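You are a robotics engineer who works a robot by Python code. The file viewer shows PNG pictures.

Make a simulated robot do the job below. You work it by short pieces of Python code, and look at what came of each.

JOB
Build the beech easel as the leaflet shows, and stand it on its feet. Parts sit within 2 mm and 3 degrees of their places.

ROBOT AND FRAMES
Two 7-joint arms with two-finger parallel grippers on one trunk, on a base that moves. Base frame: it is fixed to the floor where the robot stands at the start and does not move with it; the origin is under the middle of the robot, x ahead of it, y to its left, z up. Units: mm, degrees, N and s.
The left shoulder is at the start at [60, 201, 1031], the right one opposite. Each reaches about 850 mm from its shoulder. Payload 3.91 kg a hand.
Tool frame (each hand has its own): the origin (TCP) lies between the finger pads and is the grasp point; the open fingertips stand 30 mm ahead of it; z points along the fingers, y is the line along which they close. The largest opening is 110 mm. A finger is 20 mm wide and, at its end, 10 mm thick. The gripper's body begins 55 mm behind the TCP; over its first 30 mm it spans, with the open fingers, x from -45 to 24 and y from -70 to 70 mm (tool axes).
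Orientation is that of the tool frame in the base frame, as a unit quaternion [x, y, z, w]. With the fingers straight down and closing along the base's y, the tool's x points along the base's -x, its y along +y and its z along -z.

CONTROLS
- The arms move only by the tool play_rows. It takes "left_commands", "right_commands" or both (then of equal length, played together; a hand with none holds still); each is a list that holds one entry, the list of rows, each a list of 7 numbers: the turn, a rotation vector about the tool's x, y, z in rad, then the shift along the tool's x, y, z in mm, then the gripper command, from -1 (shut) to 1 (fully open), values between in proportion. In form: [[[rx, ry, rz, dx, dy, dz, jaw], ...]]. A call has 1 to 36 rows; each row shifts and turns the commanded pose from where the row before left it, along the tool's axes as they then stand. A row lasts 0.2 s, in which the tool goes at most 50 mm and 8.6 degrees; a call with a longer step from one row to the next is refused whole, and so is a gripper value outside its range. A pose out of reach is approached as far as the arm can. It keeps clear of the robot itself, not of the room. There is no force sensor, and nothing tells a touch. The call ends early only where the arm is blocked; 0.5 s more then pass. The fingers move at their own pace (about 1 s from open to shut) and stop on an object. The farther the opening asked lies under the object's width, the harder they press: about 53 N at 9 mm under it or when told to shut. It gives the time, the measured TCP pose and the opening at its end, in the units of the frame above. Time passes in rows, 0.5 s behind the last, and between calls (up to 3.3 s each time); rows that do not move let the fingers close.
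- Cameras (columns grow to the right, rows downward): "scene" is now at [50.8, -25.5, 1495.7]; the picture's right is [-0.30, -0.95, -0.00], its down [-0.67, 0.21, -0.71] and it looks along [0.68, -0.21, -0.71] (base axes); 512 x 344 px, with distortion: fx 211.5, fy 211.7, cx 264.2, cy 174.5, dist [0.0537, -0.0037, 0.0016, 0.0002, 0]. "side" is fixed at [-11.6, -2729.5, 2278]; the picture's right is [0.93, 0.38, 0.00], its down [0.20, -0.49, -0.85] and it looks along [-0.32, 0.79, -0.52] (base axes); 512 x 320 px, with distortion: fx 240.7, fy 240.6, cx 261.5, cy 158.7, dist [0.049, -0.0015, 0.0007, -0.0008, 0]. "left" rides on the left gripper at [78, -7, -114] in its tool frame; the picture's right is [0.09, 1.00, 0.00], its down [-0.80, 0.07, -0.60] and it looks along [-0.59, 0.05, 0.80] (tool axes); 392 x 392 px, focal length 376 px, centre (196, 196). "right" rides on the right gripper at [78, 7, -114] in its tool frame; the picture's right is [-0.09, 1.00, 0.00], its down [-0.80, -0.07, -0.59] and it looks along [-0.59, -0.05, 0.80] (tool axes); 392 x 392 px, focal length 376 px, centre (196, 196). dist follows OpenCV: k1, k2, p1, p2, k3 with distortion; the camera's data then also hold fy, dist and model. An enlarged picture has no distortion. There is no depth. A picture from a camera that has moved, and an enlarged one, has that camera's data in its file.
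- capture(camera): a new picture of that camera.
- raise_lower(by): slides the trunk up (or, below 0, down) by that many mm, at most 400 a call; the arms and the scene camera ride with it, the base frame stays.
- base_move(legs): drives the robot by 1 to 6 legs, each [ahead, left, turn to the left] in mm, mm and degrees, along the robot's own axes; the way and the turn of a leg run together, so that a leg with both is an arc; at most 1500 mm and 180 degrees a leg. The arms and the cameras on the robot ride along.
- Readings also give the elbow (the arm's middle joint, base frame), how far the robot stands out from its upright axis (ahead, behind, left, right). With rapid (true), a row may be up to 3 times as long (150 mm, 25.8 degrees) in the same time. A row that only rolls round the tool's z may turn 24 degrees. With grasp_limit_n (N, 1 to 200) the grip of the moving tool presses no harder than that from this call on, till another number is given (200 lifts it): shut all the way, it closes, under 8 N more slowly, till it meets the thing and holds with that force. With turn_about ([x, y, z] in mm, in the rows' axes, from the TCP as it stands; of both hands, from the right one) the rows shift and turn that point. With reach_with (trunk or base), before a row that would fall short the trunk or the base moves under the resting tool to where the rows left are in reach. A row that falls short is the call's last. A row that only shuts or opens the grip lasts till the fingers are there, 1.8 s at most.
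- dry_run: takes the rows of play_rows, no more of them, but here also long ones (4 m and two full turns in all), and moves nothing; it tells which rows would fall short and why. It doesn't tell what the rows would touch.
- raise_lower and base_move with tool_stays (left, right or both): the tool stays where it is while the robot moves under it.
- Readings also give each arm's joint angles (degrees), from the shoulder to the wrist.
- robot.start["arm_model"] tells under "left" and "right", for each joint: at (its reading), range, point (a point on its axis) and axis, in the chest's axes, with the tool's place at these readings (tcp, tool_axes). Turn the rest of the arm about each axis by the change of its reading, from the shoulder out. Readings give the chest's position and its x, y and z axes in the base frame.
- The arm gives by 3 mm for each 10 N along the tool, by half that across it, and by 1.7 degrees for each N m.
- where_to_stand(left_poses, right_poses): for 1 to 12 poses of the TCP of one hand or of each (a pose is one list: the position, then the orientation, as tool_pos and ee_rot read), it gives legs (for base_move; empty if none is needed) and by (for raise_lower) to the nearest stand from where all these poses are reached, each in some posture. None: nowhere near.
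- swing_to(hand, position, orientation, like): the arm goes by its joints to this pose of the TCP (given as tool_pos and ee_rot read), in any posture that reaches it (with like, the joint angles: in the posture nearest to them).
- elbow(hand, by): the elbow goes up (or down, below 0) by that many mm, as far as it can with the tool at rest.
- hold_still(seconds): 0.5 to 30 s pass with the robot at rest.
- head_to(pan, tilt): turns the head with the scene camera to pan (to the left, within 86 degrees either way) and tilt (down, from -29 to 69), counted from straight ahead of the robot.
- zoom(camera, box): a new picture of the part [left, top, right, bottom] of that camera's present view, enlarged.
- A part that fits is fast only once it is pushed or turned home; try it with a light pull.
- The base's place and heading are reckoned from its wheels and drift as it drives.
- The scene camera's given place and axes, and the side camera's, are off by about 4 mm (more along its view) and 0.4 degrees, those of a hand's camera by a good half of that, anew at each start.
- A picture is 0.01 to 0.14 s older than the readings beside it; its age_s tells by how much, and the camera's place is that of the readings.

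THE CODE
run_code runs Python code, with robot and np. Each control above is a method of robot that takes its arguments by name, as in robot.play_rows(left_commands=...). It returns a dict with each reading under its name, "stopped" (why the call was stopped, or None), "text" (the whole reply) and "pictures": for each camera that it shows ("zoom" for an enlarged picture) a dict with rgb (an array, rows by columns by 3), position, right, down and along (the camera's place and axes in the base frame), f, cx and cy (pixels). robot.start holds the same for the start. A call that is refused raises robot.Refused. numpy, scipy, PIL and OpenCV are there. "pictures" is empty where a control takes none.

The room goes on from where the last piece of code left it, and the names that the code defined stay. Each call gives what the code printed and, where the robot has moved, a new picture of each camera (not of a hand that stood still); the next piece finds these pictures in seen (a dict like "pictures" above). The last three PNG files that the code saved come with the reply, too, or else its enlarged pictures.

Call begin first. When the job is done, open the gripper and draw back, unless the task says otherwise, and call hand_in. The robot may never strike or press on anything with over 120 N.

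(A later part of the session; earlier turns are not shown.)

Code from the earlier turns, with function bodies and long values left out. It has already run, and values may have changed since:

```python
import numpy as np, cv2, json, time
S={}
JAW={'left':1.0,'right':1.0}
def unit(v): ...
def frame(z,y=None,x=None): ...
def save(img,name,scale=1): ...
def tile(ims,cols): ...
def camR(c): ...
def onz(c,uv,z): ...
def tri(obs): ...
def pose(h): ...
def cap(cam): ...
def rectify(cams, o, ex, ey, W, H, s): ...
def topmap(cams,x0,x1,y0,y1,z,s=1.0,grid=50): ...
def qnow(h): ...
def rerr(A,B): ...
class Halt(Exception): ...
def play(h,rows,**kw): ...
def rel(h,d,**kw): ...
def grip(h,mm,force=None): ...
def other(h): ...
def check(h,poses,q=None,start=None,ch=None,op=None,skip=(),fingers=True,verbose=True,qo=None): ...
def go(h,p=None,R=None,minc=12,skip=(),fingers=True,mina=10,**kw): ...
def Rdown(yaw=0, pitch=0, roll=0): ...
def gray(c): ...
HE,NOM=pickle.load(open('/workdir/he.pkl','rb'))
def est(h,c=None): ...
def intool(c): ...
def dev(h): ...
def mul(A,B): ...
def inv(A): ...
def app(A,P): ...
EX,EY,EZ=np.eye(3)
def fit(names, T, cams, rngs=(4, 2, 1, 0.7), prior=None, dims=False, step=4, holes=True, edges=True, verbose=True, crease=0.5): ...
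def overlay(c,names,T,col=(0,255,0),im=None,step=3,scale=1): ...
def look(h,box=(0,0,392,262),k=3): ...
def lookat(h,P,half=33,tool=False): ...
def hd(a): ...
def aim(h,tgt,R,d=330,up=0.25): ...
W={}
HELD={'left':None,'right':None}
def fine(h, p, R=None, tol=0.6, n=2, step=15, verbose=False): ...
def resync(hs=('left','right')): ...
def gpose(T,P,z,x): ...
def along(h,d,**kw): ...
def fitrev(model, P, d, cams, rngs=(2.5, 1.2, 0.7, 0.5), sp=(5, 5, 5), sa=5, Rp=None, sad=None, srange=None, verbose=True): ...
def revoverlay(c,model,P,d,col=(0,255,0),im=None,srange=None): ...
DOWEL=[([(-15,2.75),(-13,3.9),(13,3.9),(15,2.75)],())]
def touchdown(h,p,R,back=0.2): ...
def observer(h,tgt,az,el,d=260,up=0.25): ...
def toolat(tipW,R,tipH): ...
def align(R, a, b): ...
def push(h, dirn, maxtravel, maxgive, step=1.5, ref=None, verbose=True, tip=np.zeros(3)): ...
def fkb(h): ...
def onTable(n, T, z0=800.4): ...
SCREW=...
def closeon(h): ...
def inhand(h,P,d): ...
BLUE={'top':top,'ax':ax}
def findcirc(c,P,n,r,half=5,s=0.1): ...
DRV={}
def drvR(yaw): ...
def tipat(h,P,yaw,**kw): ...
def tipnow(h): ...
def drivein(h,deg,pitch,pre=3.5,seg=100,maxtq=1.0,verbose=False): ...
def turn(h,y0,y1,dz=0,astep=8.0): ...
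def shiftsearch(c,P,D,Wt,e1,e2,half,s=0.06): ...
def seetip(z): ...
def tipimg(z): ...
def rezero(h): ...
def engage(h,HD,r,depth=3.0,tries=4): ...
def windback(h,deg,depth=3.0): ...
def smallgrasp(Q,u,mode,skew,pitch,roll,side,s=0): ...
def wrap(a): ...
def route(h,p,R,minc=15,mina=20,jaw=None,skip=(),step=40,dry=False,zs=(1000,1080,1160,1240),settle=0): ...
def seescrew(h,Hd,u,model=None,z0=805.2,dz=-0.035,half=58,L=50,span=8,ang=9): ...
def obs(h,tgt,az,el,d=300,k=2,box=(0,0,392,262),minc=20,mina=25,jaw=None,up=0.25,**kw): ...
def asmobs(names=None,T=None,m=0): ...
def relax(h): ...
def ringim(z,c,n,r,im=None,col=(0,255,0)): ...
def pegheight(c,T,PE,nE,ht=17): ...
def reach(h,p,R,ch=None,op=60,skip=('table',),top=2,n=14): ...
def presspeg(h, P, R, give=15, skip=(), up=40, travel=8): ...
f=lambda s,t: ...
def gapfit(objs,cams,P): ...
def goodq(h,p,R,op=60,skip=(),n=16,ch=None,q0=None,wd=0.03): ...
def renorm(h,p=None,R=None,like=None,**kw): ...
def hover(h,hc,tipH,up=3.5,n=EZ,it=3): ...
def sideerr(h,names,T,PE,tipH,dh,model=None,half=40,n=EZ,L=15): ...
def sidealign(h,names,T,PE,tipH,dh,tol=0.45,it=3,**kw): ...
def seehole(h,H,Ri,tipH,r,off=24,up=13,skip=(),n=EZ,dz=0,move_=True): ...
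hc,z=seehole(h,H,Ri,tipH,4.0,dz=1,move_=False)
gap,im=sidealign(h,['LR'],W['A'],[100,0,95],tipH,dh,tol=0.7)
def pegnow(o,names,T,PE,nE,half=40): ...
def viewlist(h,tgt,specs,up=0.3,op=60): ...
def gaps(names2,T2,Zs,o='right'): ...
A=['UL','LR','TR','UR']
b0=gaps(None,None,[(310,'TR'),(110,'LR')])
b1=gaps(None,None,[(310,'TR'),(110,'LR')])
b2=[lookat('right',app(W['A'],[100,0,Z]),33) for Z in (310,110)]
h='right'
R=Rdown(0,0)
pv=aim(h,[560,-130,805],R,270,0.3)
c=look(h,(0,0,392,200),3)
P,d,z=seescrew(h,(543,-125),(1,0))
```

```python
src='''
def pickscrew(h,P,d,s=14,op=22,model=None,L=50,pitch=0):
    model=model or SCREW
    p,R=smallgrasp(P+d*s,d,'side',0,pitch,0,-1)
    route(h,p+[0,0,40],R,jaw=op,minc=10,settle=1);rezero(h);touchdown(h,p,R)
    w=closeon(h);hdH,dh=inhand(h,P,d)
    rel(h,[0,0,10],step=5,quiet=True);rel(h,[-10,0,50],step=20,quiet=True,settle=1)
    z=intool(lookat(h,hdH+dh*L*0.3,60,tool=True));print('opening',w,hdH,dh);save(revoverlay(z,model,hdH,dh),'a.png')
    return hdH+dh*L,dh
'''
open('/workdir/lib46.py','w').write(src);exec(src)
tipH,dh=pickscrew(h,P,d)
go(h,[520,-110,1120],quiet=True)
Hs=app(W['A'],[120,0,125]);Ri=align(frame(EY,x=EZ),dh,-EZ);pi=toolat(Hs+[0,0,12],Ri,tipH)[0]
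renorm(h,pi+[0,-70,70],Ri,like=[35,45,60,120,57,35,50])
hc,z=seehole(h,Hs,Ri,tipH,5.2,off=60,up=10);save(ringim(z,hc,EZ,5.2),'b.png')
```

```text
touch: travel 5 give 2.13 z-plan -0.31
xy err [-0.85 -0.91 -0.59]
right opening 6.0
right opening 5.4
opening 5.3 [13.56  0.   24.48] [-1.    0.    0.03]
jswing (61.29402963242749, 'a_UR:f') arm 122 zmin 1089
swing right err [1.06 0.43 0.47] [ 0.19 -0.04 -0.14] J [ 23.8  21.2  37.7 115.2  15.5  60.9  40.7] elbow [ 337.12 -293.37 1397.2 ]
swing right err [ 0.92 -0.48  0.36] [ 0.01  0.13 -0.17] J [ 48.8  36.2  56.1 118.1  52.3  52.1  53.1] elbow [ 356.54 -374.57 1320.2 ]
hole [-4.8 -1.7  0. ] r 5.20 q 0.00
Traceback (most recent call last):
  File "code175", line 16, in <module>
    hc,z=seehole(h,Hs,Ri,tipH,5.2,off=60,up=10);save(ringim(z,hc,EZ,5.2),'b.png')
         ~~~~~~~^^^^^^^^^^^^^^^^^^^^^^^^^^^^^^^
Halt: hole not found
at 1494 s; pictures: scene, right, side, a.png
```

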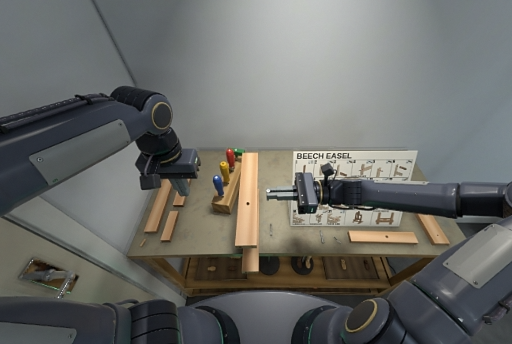

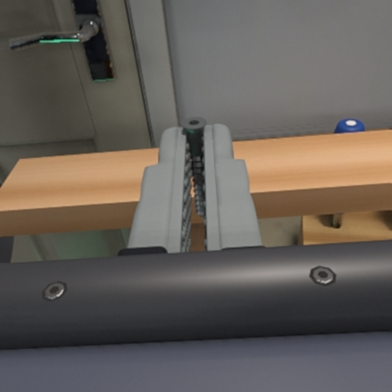

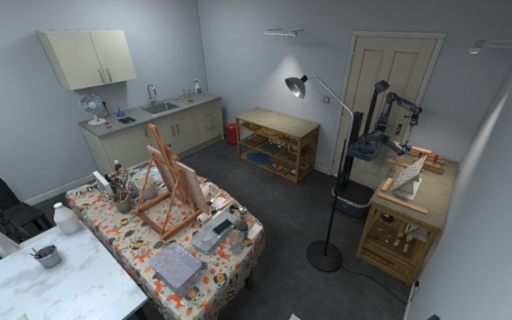

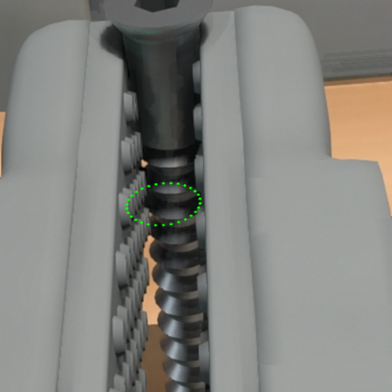

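```python
go(h,pi+[30,-10,0],Ri,quiet=True,settle=2,minc=8);rezero(h)
z=lookat(h,Hs,40);hc,rr,q=findcirc(z,Hs,EZ,5.1,half=5);print(hc-Hs,rr,q);im1=ringim(z,hc,EZ,5.1)
hover(h,hc,tipH,up=5)
c1=obs('left',Hs+[0,0,15],-150,26,300,k=1,jaw=40)
gap,im=sidealign(h,['UR'],W['A'],[120,0,125],tipH,dh,tol=0.7,model=SCREW,L=50,half=55)
save(tile([im1,im],2),'a.png',1.5)
```

```text
[-4.4  1.1  0. ] 5.1 0.0
hover err [0.19 0.34 5.35]
Traceback (most recent call last):
  File "code176", line 4, in <module>
    c1=obs('left',Hs+[0,0,15],-150,26,300,k=1,jaw=40)
  File "code118", line 2, in obs
    p,R=observer(h,tgt,az,el,d,up);route(h,p,R,minc=minc,mina=mina,settle=2,jaw=jaw,**kw);rezero(h);return look(h,box,k)
                                   ~~~~~^^^^^^^^^^^^^^^^^^^^^^^^^^^^^^^^^^^^^^^^^^^^^^^^^
Halt: no route (np.False_, 81.47408355204067, 'a_UR:f', 89.5257196817862)
at 1498 s; pictures: scene, right, side, 2225_zoom.png
```

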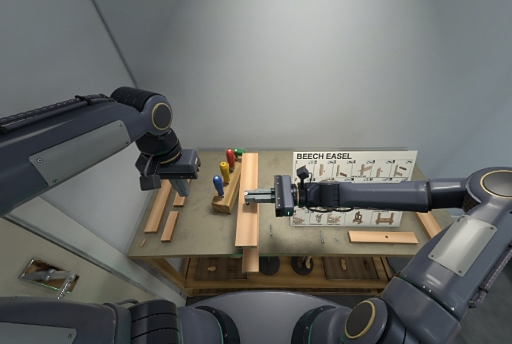

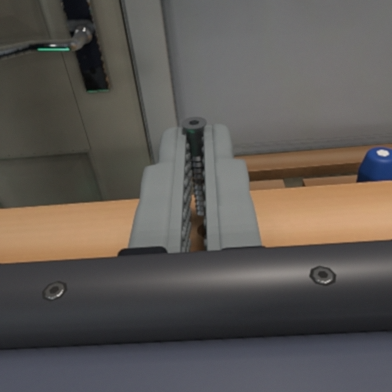

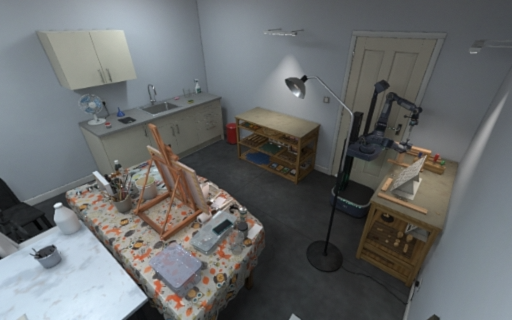

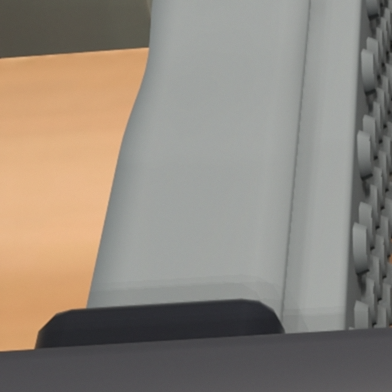

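```python
hover(h,Hs,tipH,up=5);print(qnow('left'))
p,R=observer('left',Hs+[0,0,15],-140,26,300);renorm('left',p+[0,20,30],R,like=[3,36,15,79,3,93,-124])
c1=obs('left',Hs+[0,0,15],-140,26,300,k=1,jaw=40)
gap,im1=sidealign(h,['UR'],W['A'],[120,0,125],tipH,dh,tol=0.7,model=SCREW,L=50,half=62)
c1=obs('left',Hs+[0,0,15],-60,26,300,k=1,jaw=40)
gap,im=sidealign(h,['UR'],W['A'],[120,0,125],tipH,dh,tol=0.7,model=SCREW,L=50,half=62)
save(tile([im1,im],2),'a.png',2)
```

```text
hover err [-0.92  0.3   4.65]
[-63.6   2.  -48.3 107.  -18.   77.3  20.3]
jswing (122.98116978653547, 'a_UR:f') arm 80 zmin 1169
swing left err [-0.83  0.68  0.56] [ 0.04  0.01 -0.2 ] J [-40.5  14.9 -25.1  90.2 -12.1  89.1 -26.8] elbow [ 292.29  321.32 1444.  ]
swing left err [ 0.36 -0.21 -0.01] [-0.21  0.16 -0.16] J [-16.6  28.5  -1.6  73.1  -5.6 100.6 -74.1] elbow [ 382.98  321.01 1412.7 ]
swing left err [-0.7  -0.69  0.58] [ 0.1  -0.29 -0.2 ] J [   7.4   41.7   22.8   56.5    0.1  111.7 -120.6] elbow [ 450.71  374.63 1342.8 ]
  side err 1.99 dir [ 0.66 -0.75  0.  ] gap 1.5 tilt -0.6
  side err 0.34 dir [ 0.66 -0.75  0.  ] gap 1.9 tilt -0.8
  side err -2.46 dir [ 0.84  0.54 -0.  ] gap 2.9 tilt -0.2
  side err 0.02 dir [ 0.84  0.54 -0.  ] gap 3.0 tilt 0.2
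at 1510 s; pictures: scene, right, left, side, a.png
```

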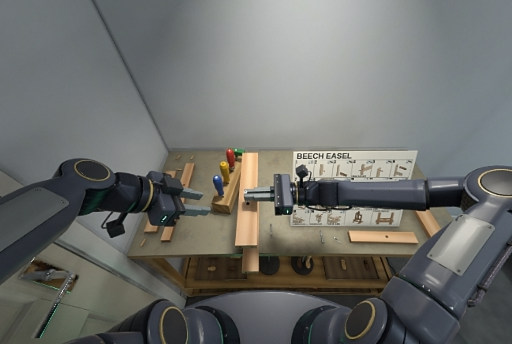

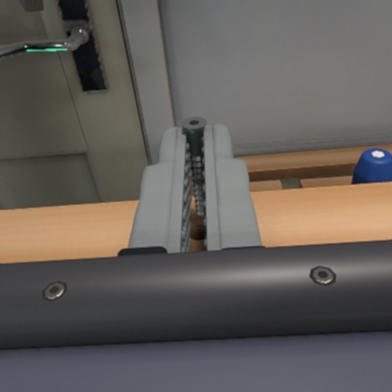

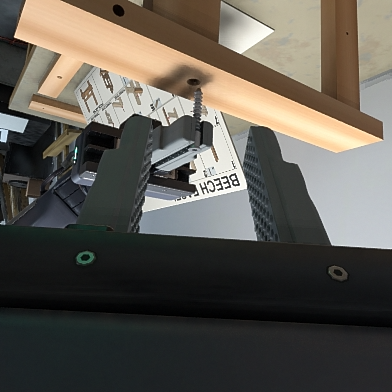

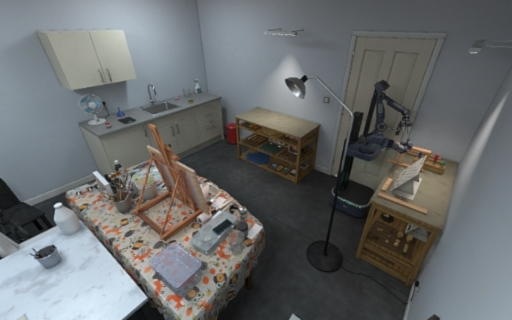

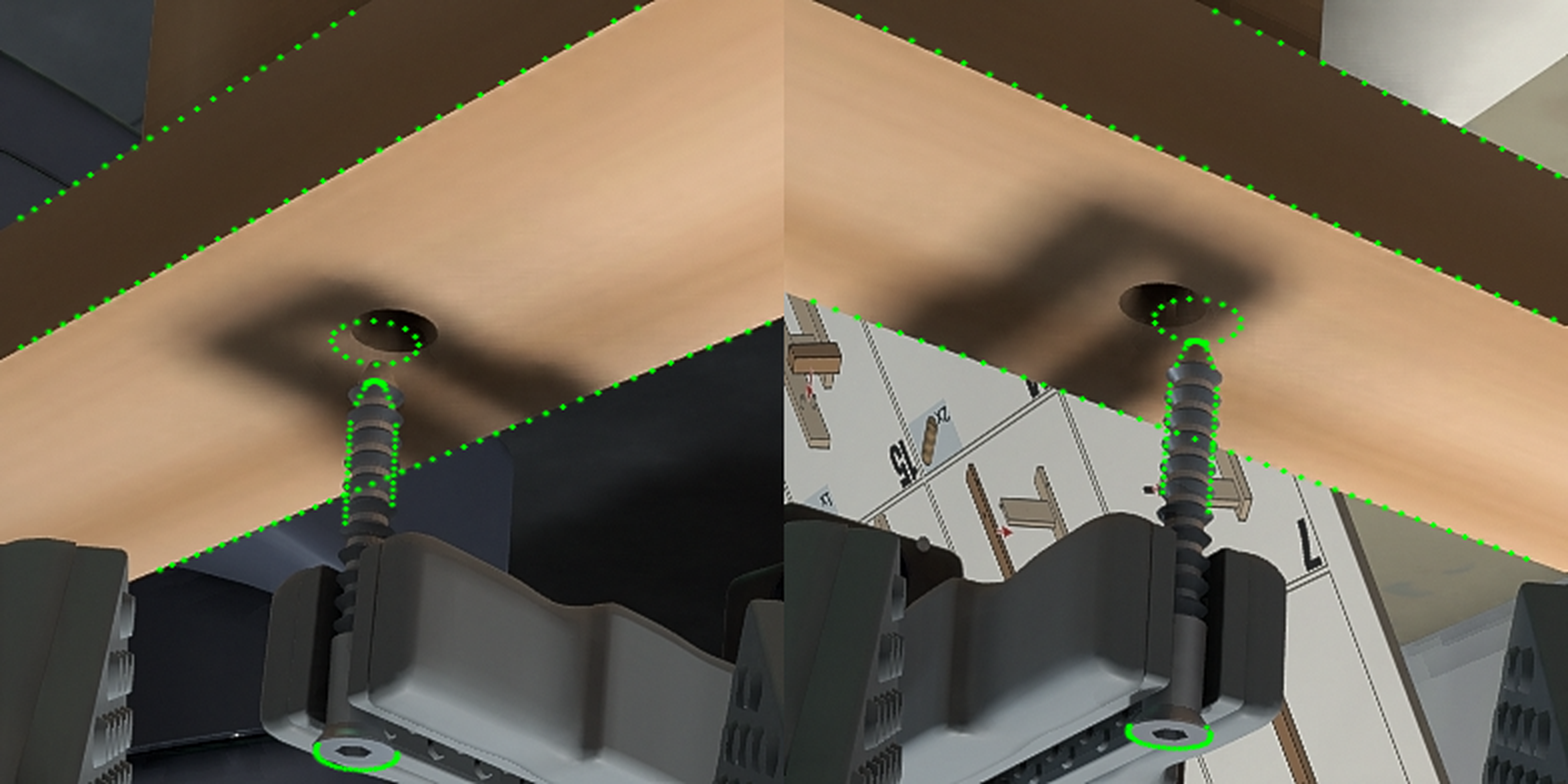

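```python
src='''
def rimerr(h,H,r,tipH,dh,model=None,half=40,n=EZ,L=15,srch=7):
    o=other(h);model=model or DOWEL;z=lookat(o,H+n*L*0.4,half)
    hh,rr,q=findcirc(z,H,n,r,half=srch)
    Pd,dd=fitrev(model,app(est(h),tipH-L*dh),est(h)[1]@dh,[z],sp=(1,1,1),sa=2,verbose=False)
    e=Pd+L*dd-hh;l=unit(np.cross(n,hh-z['position']))
    print('  rim q %.2f'%q,'hole',hh,'err %.2f'%(e@l),'dir',l,'full',e,'tilt %.1f'%np.degrees(dd@l))
    return (e@l)*l,e@n,revoverlay(z,model,Pd,dd,im=ringim(z,hh,n,r)),q,hh
def rimalign(h,H,r,tipH,dh,tol=0.6,it=3,**kw):
    for i in range(it):
        e,gap,im,q,hh=rimerr(h,H,r,tipH,dh,**kw)
        if q<0.4: save(im,'a.png',2);raise Halt('rim not found')
        if np.linalg.norm(e)<tol:break
        rel(h,-e*0.9,quiet=True,settle=2)
    return gap,im,hh
'''
open('/workdir/lib47.py','w').write(src);exec(src)
gap,im1,hh=rimalign(h,Hs-[3,0,0],5.1,tipH,dh,model=SCREW,L=50,half=55)
c1=obs('left',Hs+[0,0,15],-140,26,300,k=2,jaw=40)
gap,im,hh=rimalign(h,Hs-[3,0,0],5.1,tipH,dh,model=SCREW,L=50,half=55)
save(tile([im1,im],2),'a.png',2)
Tn=fit(A,W['A'],[c1],rngs=(6,3,1.5,.7),prior=[5,3,.5,.1,.1,1]);save(overlay(c1,A,Tn),'b.png')
```

```text
rim q 1.00 hole [ 548.98  115.12 1040.4 ] err 4.35 dir [ 0.85  0.52 -0.  ] full [4.66 0.73 3.96] tilt 0.1
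  rim q 0.96 hole [ 549.43  115.17 1040.4 ] err 0.42 dir [ 0.85  0.52 -0.  ] full [-0.1   0.98  3.7 ] tilt -0.2
  rim q 1.00 hole [ 554.99  113.25 1040.4 ] err -1.96 dir [ 0.67 -0.74  0.  ] full [-3.96 -0.93  3.82] tilt -0.1
  rim q 1.00 hole [ 555.7  113.8 1040.4] err 0.04 dir [ 0.67 -0.74  0.  ] full [-6.83 -6.21  3.53] tilt -1.9
fit ['UL', 'LR', 'TR', 'UR'] d [ 3.71  1.93  1.14 -0.11 -0.09 -0.43] sd [0.5  0.44 0.29 0.08 0.07 0.1 ] n 219 med 0.12 inl 0.85
at 1515 s; pictures: scene, right, left, side, a.png, b.png
```

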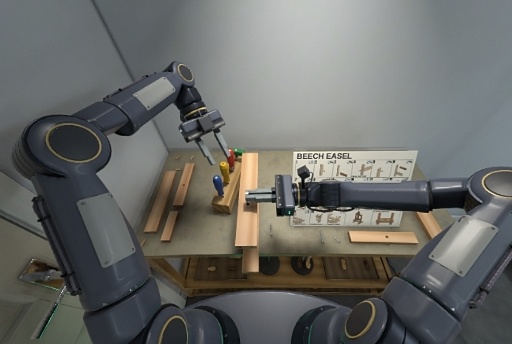

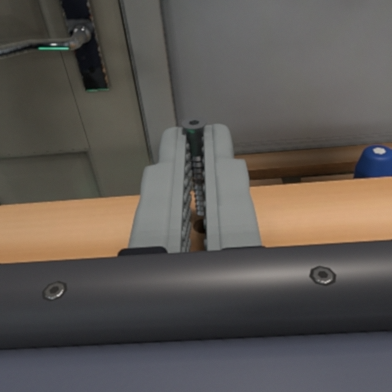

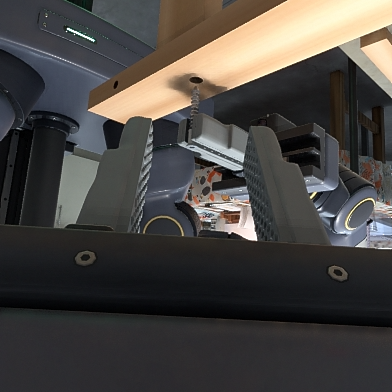

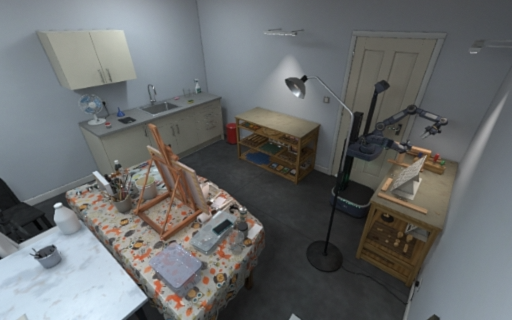

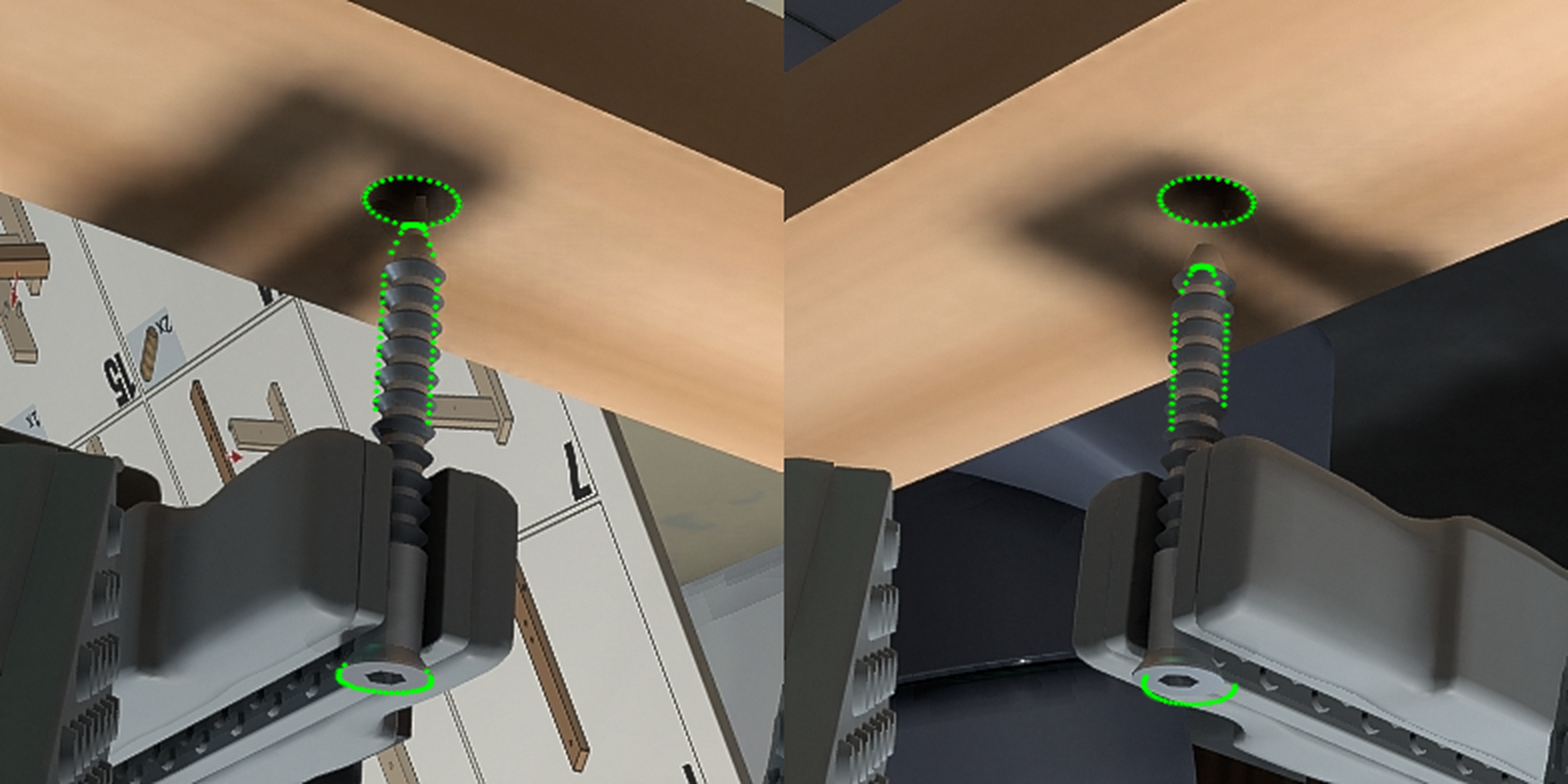

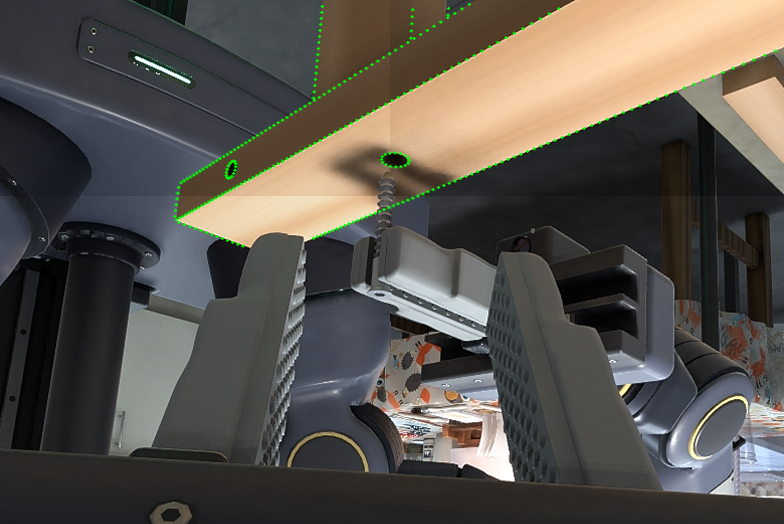

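```python
z0=app(est(h),tipH)[2];print(z0-1040.4)
rel(h,[0,0,-(z0-1040.4)-3],step=3,quiet=True,settle=1);print(dev(h))
a,g=push(h,[0,0,-1],23,2.2,step=2,tip=tipH);print('depth',1040.4-app(est(h),tipH)[2],dev(h))
z=lookat('left',Hs+[0,0,15],55);save(z['rgb'],'a.png',1.5)
for hh_ in ('left','right'):
    a_,b_=pose(hh_),fkb(hh_);c_=cap(hh_);R3=camR(c_)@NOM[hh_][1].T
    print(hh_,'pose-fkb',a_[0]-b_[0],rerr(a_[1],b_[1]),'cam-fkb',c_['position']-b_[1]@NOM[hh_][0]-b_[0],rerr(R3,b_[1]))
```

```text
4.031907440030636
(array([ 1.22,  1.4 , -1.2 ]), array([-0.06, -0.02,  0.  ]))
cmd/went/give/side/ang: 2.0 1.8 0.2 0.2 0.0 | 4.0 4.5 -0.5 0.4 0.0 | 6.0 6.7 -0.7 0.5 0.1 | 8.0 7.9 0.1 0.8 0.1 | 10.0 10.4 -0.4 0.4 0.2 | 12.0 11.2 0.8 0.1 0.3 | 14.0 13.8 0.2 0.3 0.1 | 16.0 16.0 -0.0 0.6 0.3 | 18.0 17.3 0.7 0.1 0.3 | 20.0 19.4 0.6 0.3 0.2 | 22.0 21.4 0.6 0.1 0.2 | 24.0 21.3 2.7 0.1 0.5
depth 24.264443874861627 (array([1.44, 1.06, 1.31]), array([0.4 , 0.04, 0.24]))
left pose-fkb [-0.97 -0.    0.26] [0.01 0.19 0.04] cam-fkb [ 0.02  0.28 -0.91] [ 0.03  0.16 -0.03]
right pose-fkb [-0.65  1.19 -0.33] [-0.09 -0.05  0.13] cam-fkb [-0.74  0.84  0.15] [-0.01  0.11 -0.05]
at 1522 s; pictures: scene, right, side, a.png
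```

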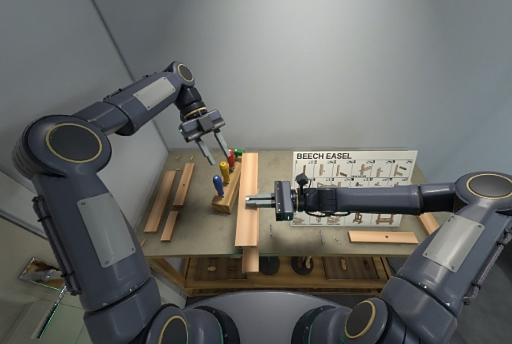

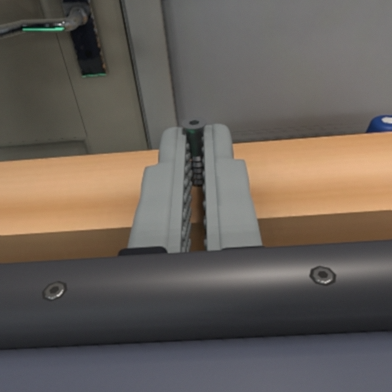

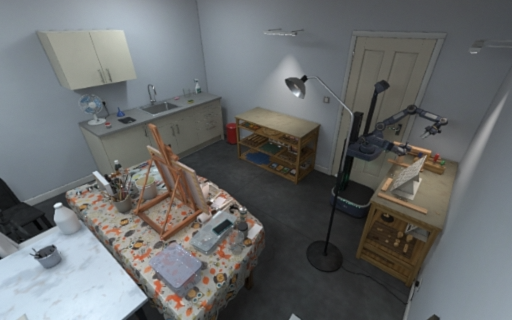

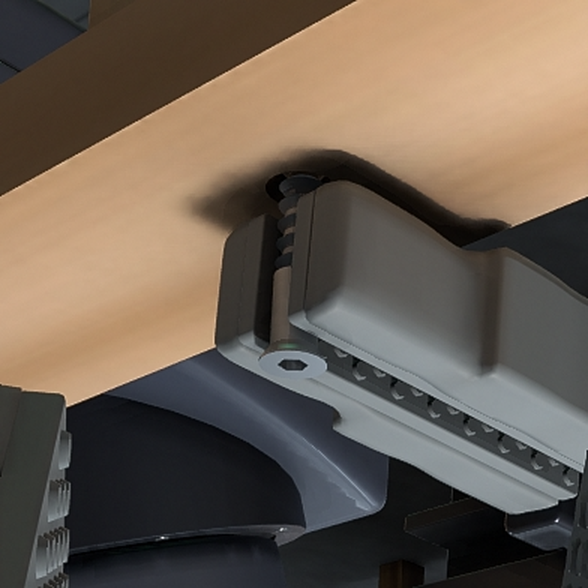

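```python
h='right';relax(h);grip(h,30);along(h,-90,step=20,quiet=True)
G=gpose(W['A'],[15,23,110],-EY,EX);print(G)
go(h,G[0]-[0,95,0],G[1],jaw=86,quiet=True,settle=2);rezero(h)
c=look(h,(0,0,392,262),2)
Tn=fit(A,W['A'],[c],rngs=(4,2,1,.7),prior=[4,3,.5,.1,.1,1]);save(overlay(c,A,Tn),'a.png')
W['A']=onTable(A,Tn);print(W['A'][0])
```

```text
right opening 30.5
(array([538.71,  88.41, 935.4 ]), array([[ 0.  ,  1.  , -0.01],
       [ 0.  ,  0.01,  1.  ],
       [ 1.  ,  0.  ,  0.  ]]))
fit ['UL', 'LR', 'TR', 'UR'] d [-1.17 -2.36 -1.    0.    0.1  -0.56] sd [0.06 0.31 0.28 0.09 0.06 0.13] n 165 med 0.11 inl 0.89 
[427.27 109.4  920.4 ]
at 1527 s; pictures: scene, right, side, a.png
```

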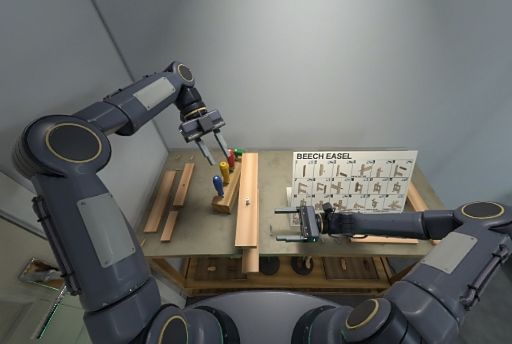

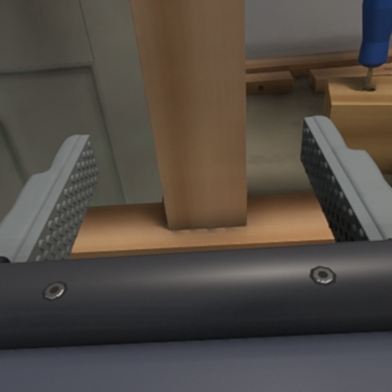

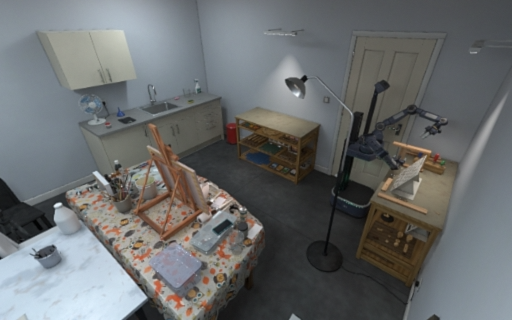

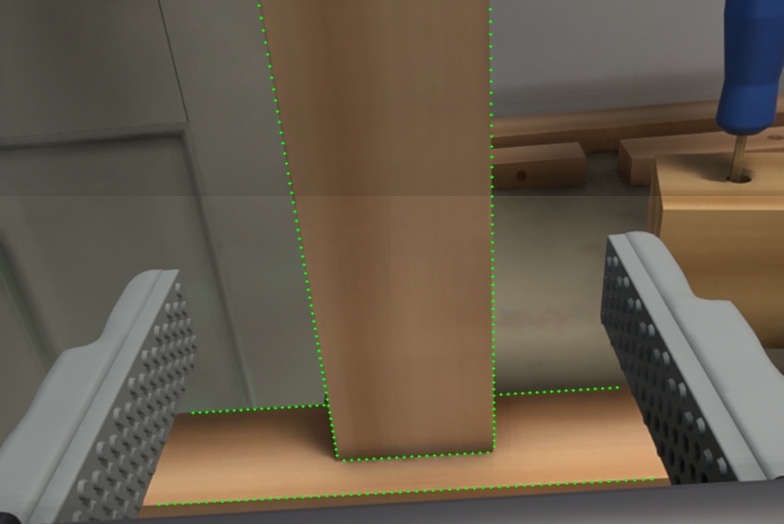

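```python
G=gpose(W['A'],[15,14,110],-EY,EX)
fine(h,G[0]-[0,50,0],G[1]);along(h,50,step=12,settle=1);w=grip(h,0);play(h,[[0,0,0,0,0,0,-1]]);print(dev(h));relax(h)
HELD[h]=(A,mul(inv(est(h)),W['A']));asmobs(A,W['A'])
print(BLUE,DRV.keys(),{k:DRV[k] for k in ('tip','ax','yaw')})
h='left';zs=[];TOP=np.array([692,228,995.])
for az,el in ((-90,35),(-10,40)):
    obs(h,TOP-[0,0,55],az,el,340,k=1,jaw=90,up=0.22);zs.append(lookat(h,TOP-[0,0,60],85))
save(tile(zs,2),'a.png',2)
```

```text
right cmd [538.23  94.45 933.96] err [-0.23  1.35  1.05] ang [-0.22 -0.24  0.07] open 86.3
right opening 59.4
(array([-0.94,  1.42,  1.38]), array([-0.17, -0.14,  0.15]))
{'top': array([695.51, 222.51, 994.91]), 'ax': array([-0.02,  0.04, -1.  ]), 'grasp': (array([693.57, 224.53, 964.75]), array([[-1.  ,  0.09, -0.03],
       [ 0.09,  1.  ,  0.04],
       [ 0.03,  0.04, -1.  ]])), 'hole': array([692.3, 227.5, 871. ])} dict_keys(['tip', 'ax', 'yaw', 'im']) {'tip': array([  0.3,   0.2, 156.8]), 'ax': array([0., 0., 1.]), 'yaw': np.float64(-175.86451978783097)}
at 1539 s; pictures: scene, right, left, side, a.png
```

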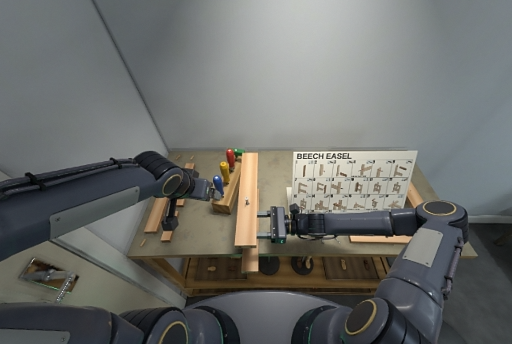

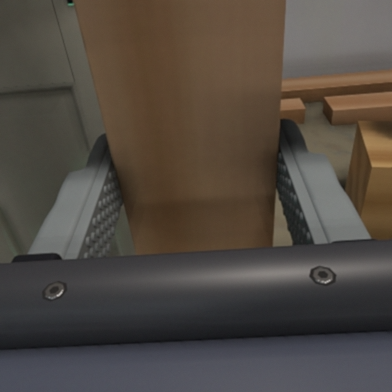

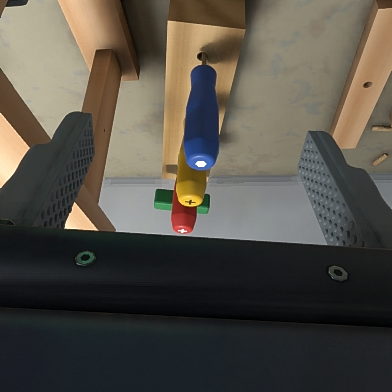

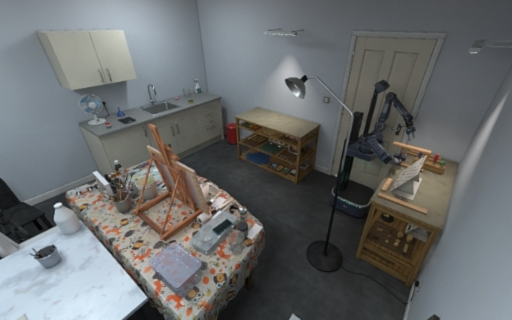

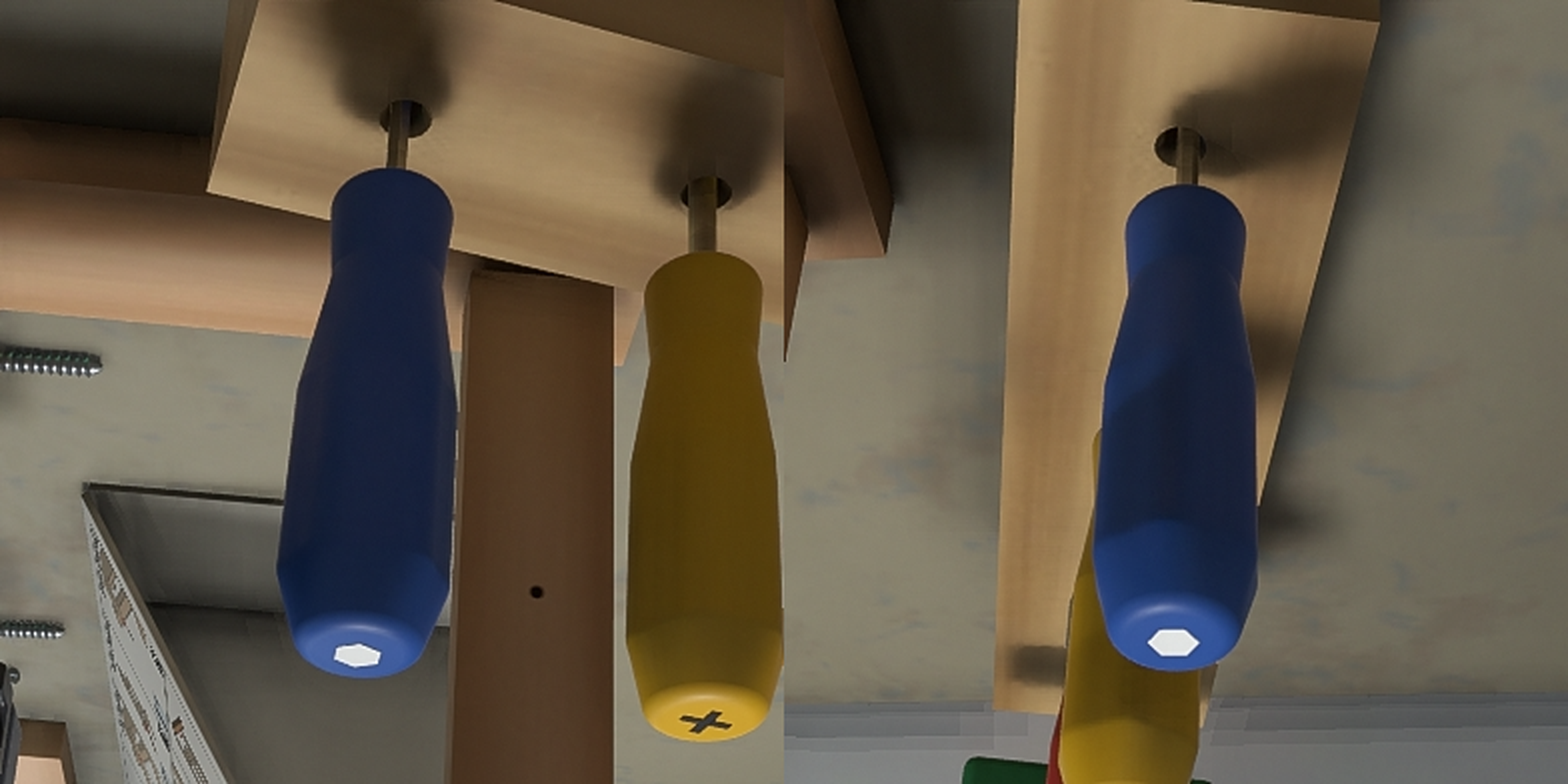

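```python
top,r1=tri([(zs[0],(179,327.5)),(zs[1],(194.5,321))]);mo,r2=tri([(zs[0],(199.7,59)),(zs[1],(202.5,73.5))]);print(top,r1,mo,r2)
hl,r3=tri([(zs[0],(202.8,59)),(zs[1],(198,73.5))]);print('hole',hl,r3)
ax=unit(mo-top);print(ax)
Rg=frame(ax,y=hd(85));pg=top+ax*30
route(h,pg-ax*95,Rg,jaw=52,settle=2,minc=15);rezero(h)
z=lookat(h,top,45);im=ringim(z,top,ax,5);save(im,'a.png',1.5);print(qnow(h))
check(h,[(pg,Rg)],op=52,skip=('tools',))
```

```text
[688.98 230.14 994.03] [0.47 0.47] [690.48 229.2  869.11] [0.35 0.35]
hole [691.92 227.18 867.17] [0.47 0.47]
[ 0.01 -0.01 -1.  ]
[ -2.4  34.8  10.8  84.4 -27.6  67.5  18.8]
chk [689. 230. 964.] ikerr 0.0 clear 35 a_UR:0 arm 36 [ -0.  43.   8.  89. -32.  54.  22.]
at 1540 s; pictures: scene, left, side, a.png
```

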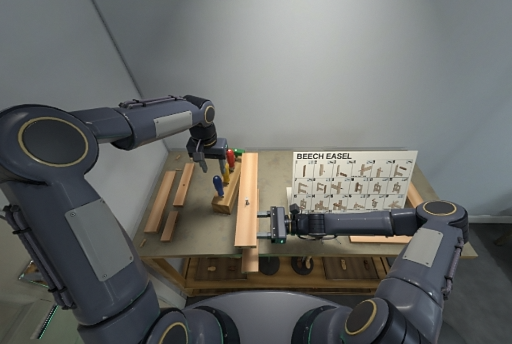

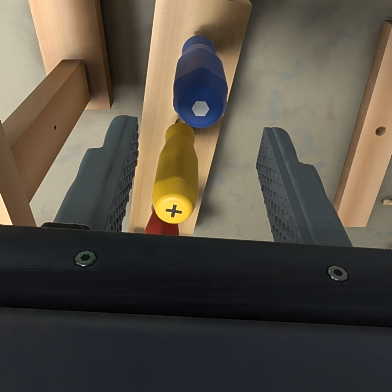

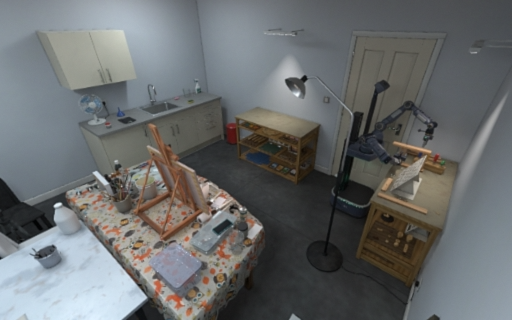

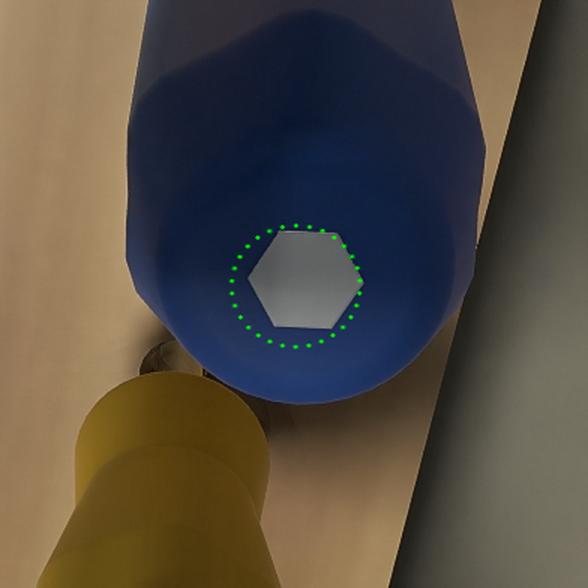

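```python
top=onz(z,(305.5/1.5,280.5/1.5),994.5);pg=top+ax*30;print(top)
fine(h,pg-ax*70,Rg);along(h,70,step=15,settle=1);w=closeon(h);print(dev(h));HELD[h]=('DRV',(np.zeros(3),np.eye(3)))
BLUE['top']=top
along(h,-30,step=10,quiet=True);along(h,-62,step=20,quiet=True)
DRV.update(tip=np.array([0,0.2,156.8]),ax=np.array([0,0,1.]))
go(h,[600,255,1090],Rdown(-5),skip=('tools',),quiet=True,minc=8)
go(h,[530,240,1250],Rdown(20),quiet=True,settle=2)
z=lookat(h,DRV['tip'],33,tool=True);tp,sc=seetip(z);print(tp,sc);DRV.update(tip=tp,ax=unit(tp));save(tipimg(z),'a.png',3)
HD=np.array([app(W['A'],[120,0,125])[0],110.8,1066.6])
for yaw in (125,0,-181):
    p=HD+[0,0,8]-drvR(yaw)@DRV['tip'];print(yaw,[ (o[1].round(),o[2]) for o in goodq(h,p,drvR(yaw),32)[:1]])
print(qnow(h))
```

```text
[688.23 230.88 994.5 ]
left cmd [688.76 229.47 964.93] err [-0.75  1.2  -0.93] ang [-0.12  0.3  -0.1 ] open 51.9
left opening 27.2
left opening 26.7
(array([0.52, 0.69, 0.22]), array([-0.12,  0.21,  0.37]))
[  1.58  -0.08 156.8 ] 0.3242206182421977
125 [(array([-78.,  29., -60.,  84.,   6.,  88., 145.]), (30.982956735971122, 'a_UR:held'))]
0 [(array([-30.,  19.,  11.,  85., -19.,  89.,  43.]), (30.98068400498004, 'a_UR:held'))]
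-181 [(array([ -28.,   19.,   12.,   84.,  -19.,   91., -138.]), (31.00583145576183, 'a_UR:held'))]
[-11.6   3.6  12.8  91.5 -18.7  93.5  45.1]
at 1553 s; pictures: scene, right, left, side, a.png
```

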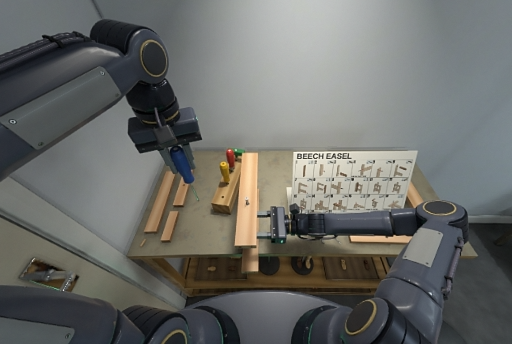

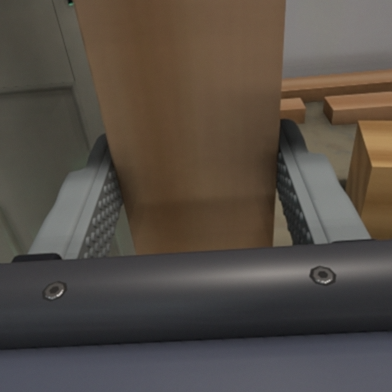

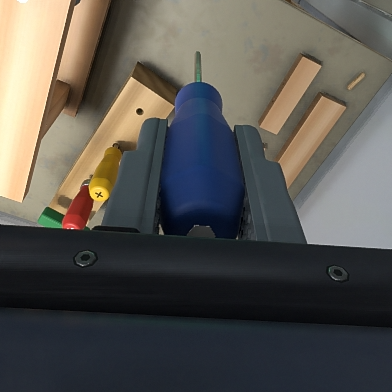

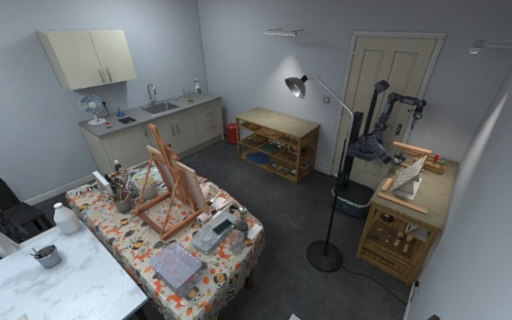

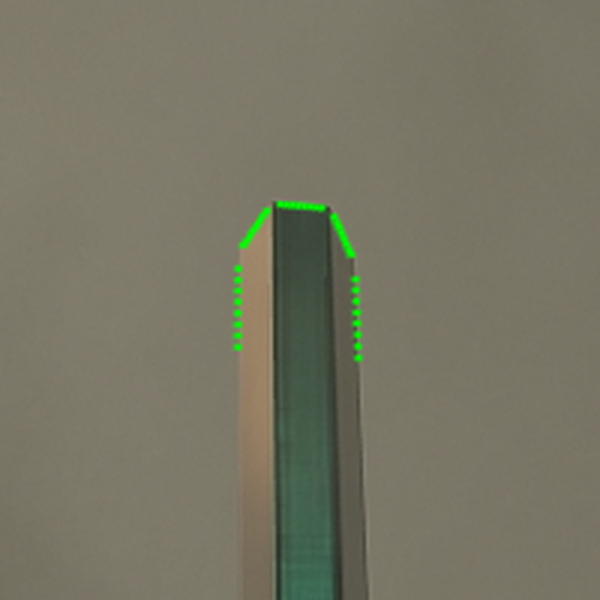

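```python
src='''
def socketang(z,hc,af=4.0,n=EZ):
    best=[]
    for a in np.arange(0,60,1.5):
        t=np.radians(a+60*np.arange(7));V=hc+np.c_[np.cos(t),np.sin(t),0*t]*af/np.sqrt(3);P=[];D=[]
        for i in range(6):
            for k in np.linspace(.15,.85,6):P.append(V[i]+(V[i+1]-V[i])*k);D.append(unit(V[i+1]-V[i]))
        sh,sc=shiftsearch(z,np.array(P),np.array(D),np.ones(36),EX,EY,0.3,0.075);best.append((sc,a))
    sc=np.array([b[0] for b in best]);an=np.radians(np.array([b[1] for b in best])*6);w=(sc-sc.min())**3
    return np.degrees(np.angle((w*np.exp(1j*an)).sum()))/6%60,sc.max(),sc.min()
def headimg(z,hc,half=8): return rectify([z],hc+[half,half,0],[0,-1,0],[-1,0,0],320,320,half/160)
'''
open('/workdir/lib48.py','w').write(src);exec(src)
DRV['yaw']=90;R=drvR(90);go(h,HD+[0,0,25]-R@DRV['tip'],R,quiet=True,settle=1);rezero(h);tipat(h,HD+[0,0,12],90,step=8,settle=2)
z=lookat(h,HD,33);hc,rr,q=findcirc(z,HD,EZ,4.95,half=5);print(hc,q,qnow(h));ph=socketang(z,hc);print(ph)
save(tile([ringim(z,hc,EZ,4.95),headimg(z,hc)],2),'a.png',2)
```

```text
[ 553.04  113.2  1066.6 ] 0.8958333333333334 [-29.   18.8  11.8  84.2 -18.9  91.4 132.8]
(np.float64(17.36001302115147), np.float64(0.22800736266701044), np.float64(0.1515620169735167))
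at 1557 s; pictures: scene, left, side, a.png
```

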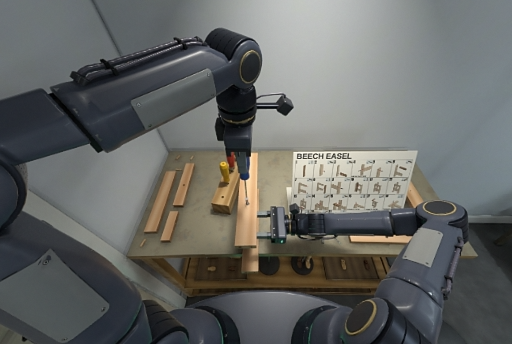

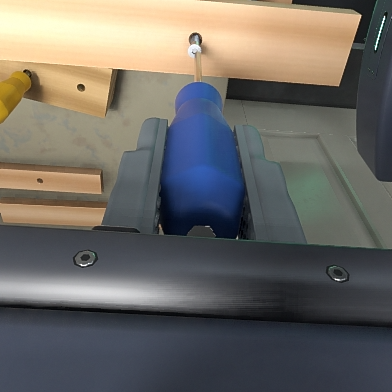

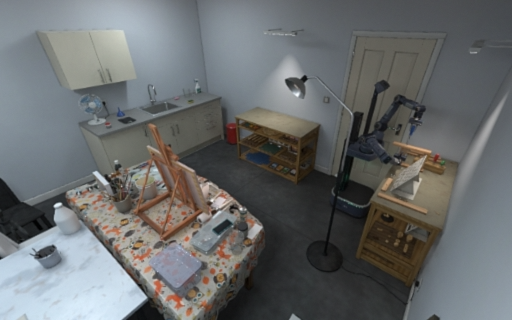

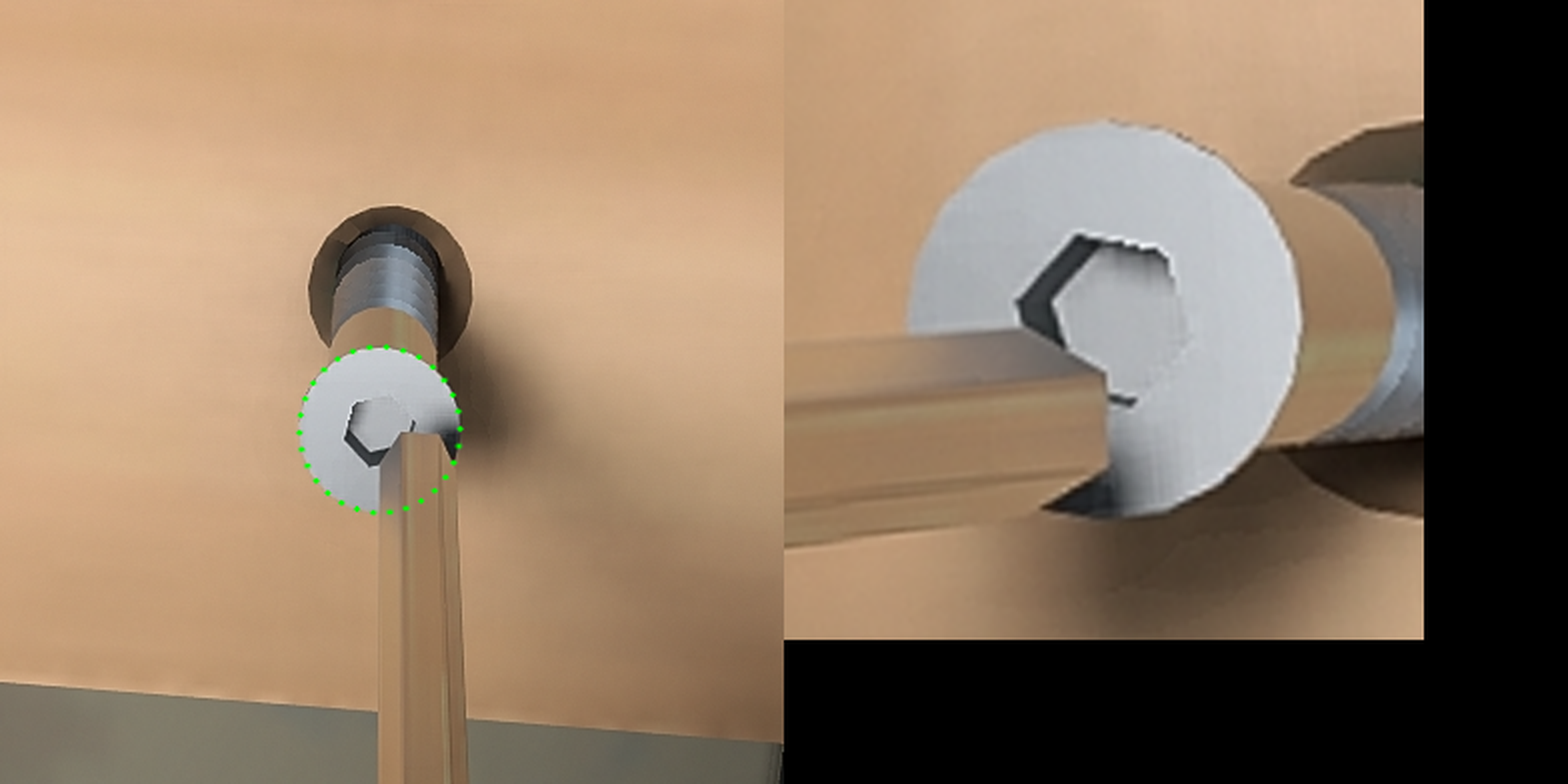

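```python
t0=time.time();HD=hc;turn(h,90,107.4);DRV['yaw']=107.4
HD=engage(h,HD,4.95);drivein(h,306,3,seg=150,verbose=True)
HD=windback(h,306);HD=engage(h,HD,4.95);drivein(h,306,3,seg=150)
print(time.time()-t0,HD)
z=lookat(h,tipnow(h),33);save(z['rgb'],'a.png')
```

```text
left cmd [ 554.13  113.02 1218.27] err [-1.02  0.59  4.58] ang [-0.11  0.    0.19] open 26.6
   engage try 0 off [-0.46  1.24 -0.5 ] dtip [-0.1   0.02] sc 0.28 n 1 e [-0.23  0.35] wiggle 1 depth 0.9
left cmd [ 554.03  113.75 1217.47] err [-0.85  0.51  5.16] ang [-0.36  0.21  0.28] open 26.6
left cmd [ 555.23  113.75 1217.47] err [-1.06 -0.18  4.76] ang [-0.22  0.21  0.02] open 26.6
left cmd [ 554.03  114.95 1217.47] err [-0.41 -1.13  4.61] ang [-0.34  0.08  0.4 ] open 26.6
left cmd [ 552.83  113.75 1217.47] err [-0.4  -0.27  4.54] ang [-0.4  -0.1   0.52] open 26.6
left cmd [ 554.03  112.55 1217.47] err [-0.65 -0.83  4.99] ang [-0.17 -0.07  0.21] open 26.6
left cmd [ 554.03  113.75 1217.47] err [-1.27 -0.37  4.66] ang [-0.47 -0.16  0.14] open 26.6
   engage try 1 off [ 0.66  0.85 -0.81] dtip [0.08 0.08] sc 0.31 n 3 e [0.52 0.11] wiggle 1 depth 1.1
left cmd [ 552.28  111.23 1216.94] err [-0.43  0.1   5.51] ang [-0.19 -0.07  0.27] open 26.6
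left cmd [ 553.48  111.23 1216.94] err [-0.55  0.66  6.28] ang [-0.28  0.11  0.1 ] open 26.6
left cmd [ 552.28  112.43 1216.94] err [0.38 0.34 5.99] ang [-0.3  -0.12  0.26] open 26.6
left cmd [ 551.08  111.23 1216.94] err [-0.53  0.17  5.93] ang [-0.14 -0.09  0.51] open 26.6
left cmd [ 552.28  110.03 1216.94] err [0.52 0.66 6.46] ang [-0.29  0.02  0.27] open 26.6
left cmd [ 552.28  111.23 1216.94] err [0.16 0.57 5.82] ang [-0.49 -0.21  0.38] open 26.6
   engage try 2 off [-0.85 -1.88 -0.52] dtip [0.02 0.02] sc 0.33 n 3 e [ 0.46 -0.55] wiggle 1 depth 0.6
   engage try 3 off [0.29 2.01 1.7 ] dtip [0.02 0.02] sc 0.30 n 3 e [-0.27  0.5 ] wiggle 1 depth 1.6
Traceback (most recent call last):
  File "code185", line 2, in <module>
    HD=engage(h,HD,4.95);drivein(h,306,3,seg=150,verbose=True)
Halt: not engaged
at 1591 s; pictures: scene, right, left, side, 2377_zoom.png, 2379_zoom.png, 2381_zoom.png
```

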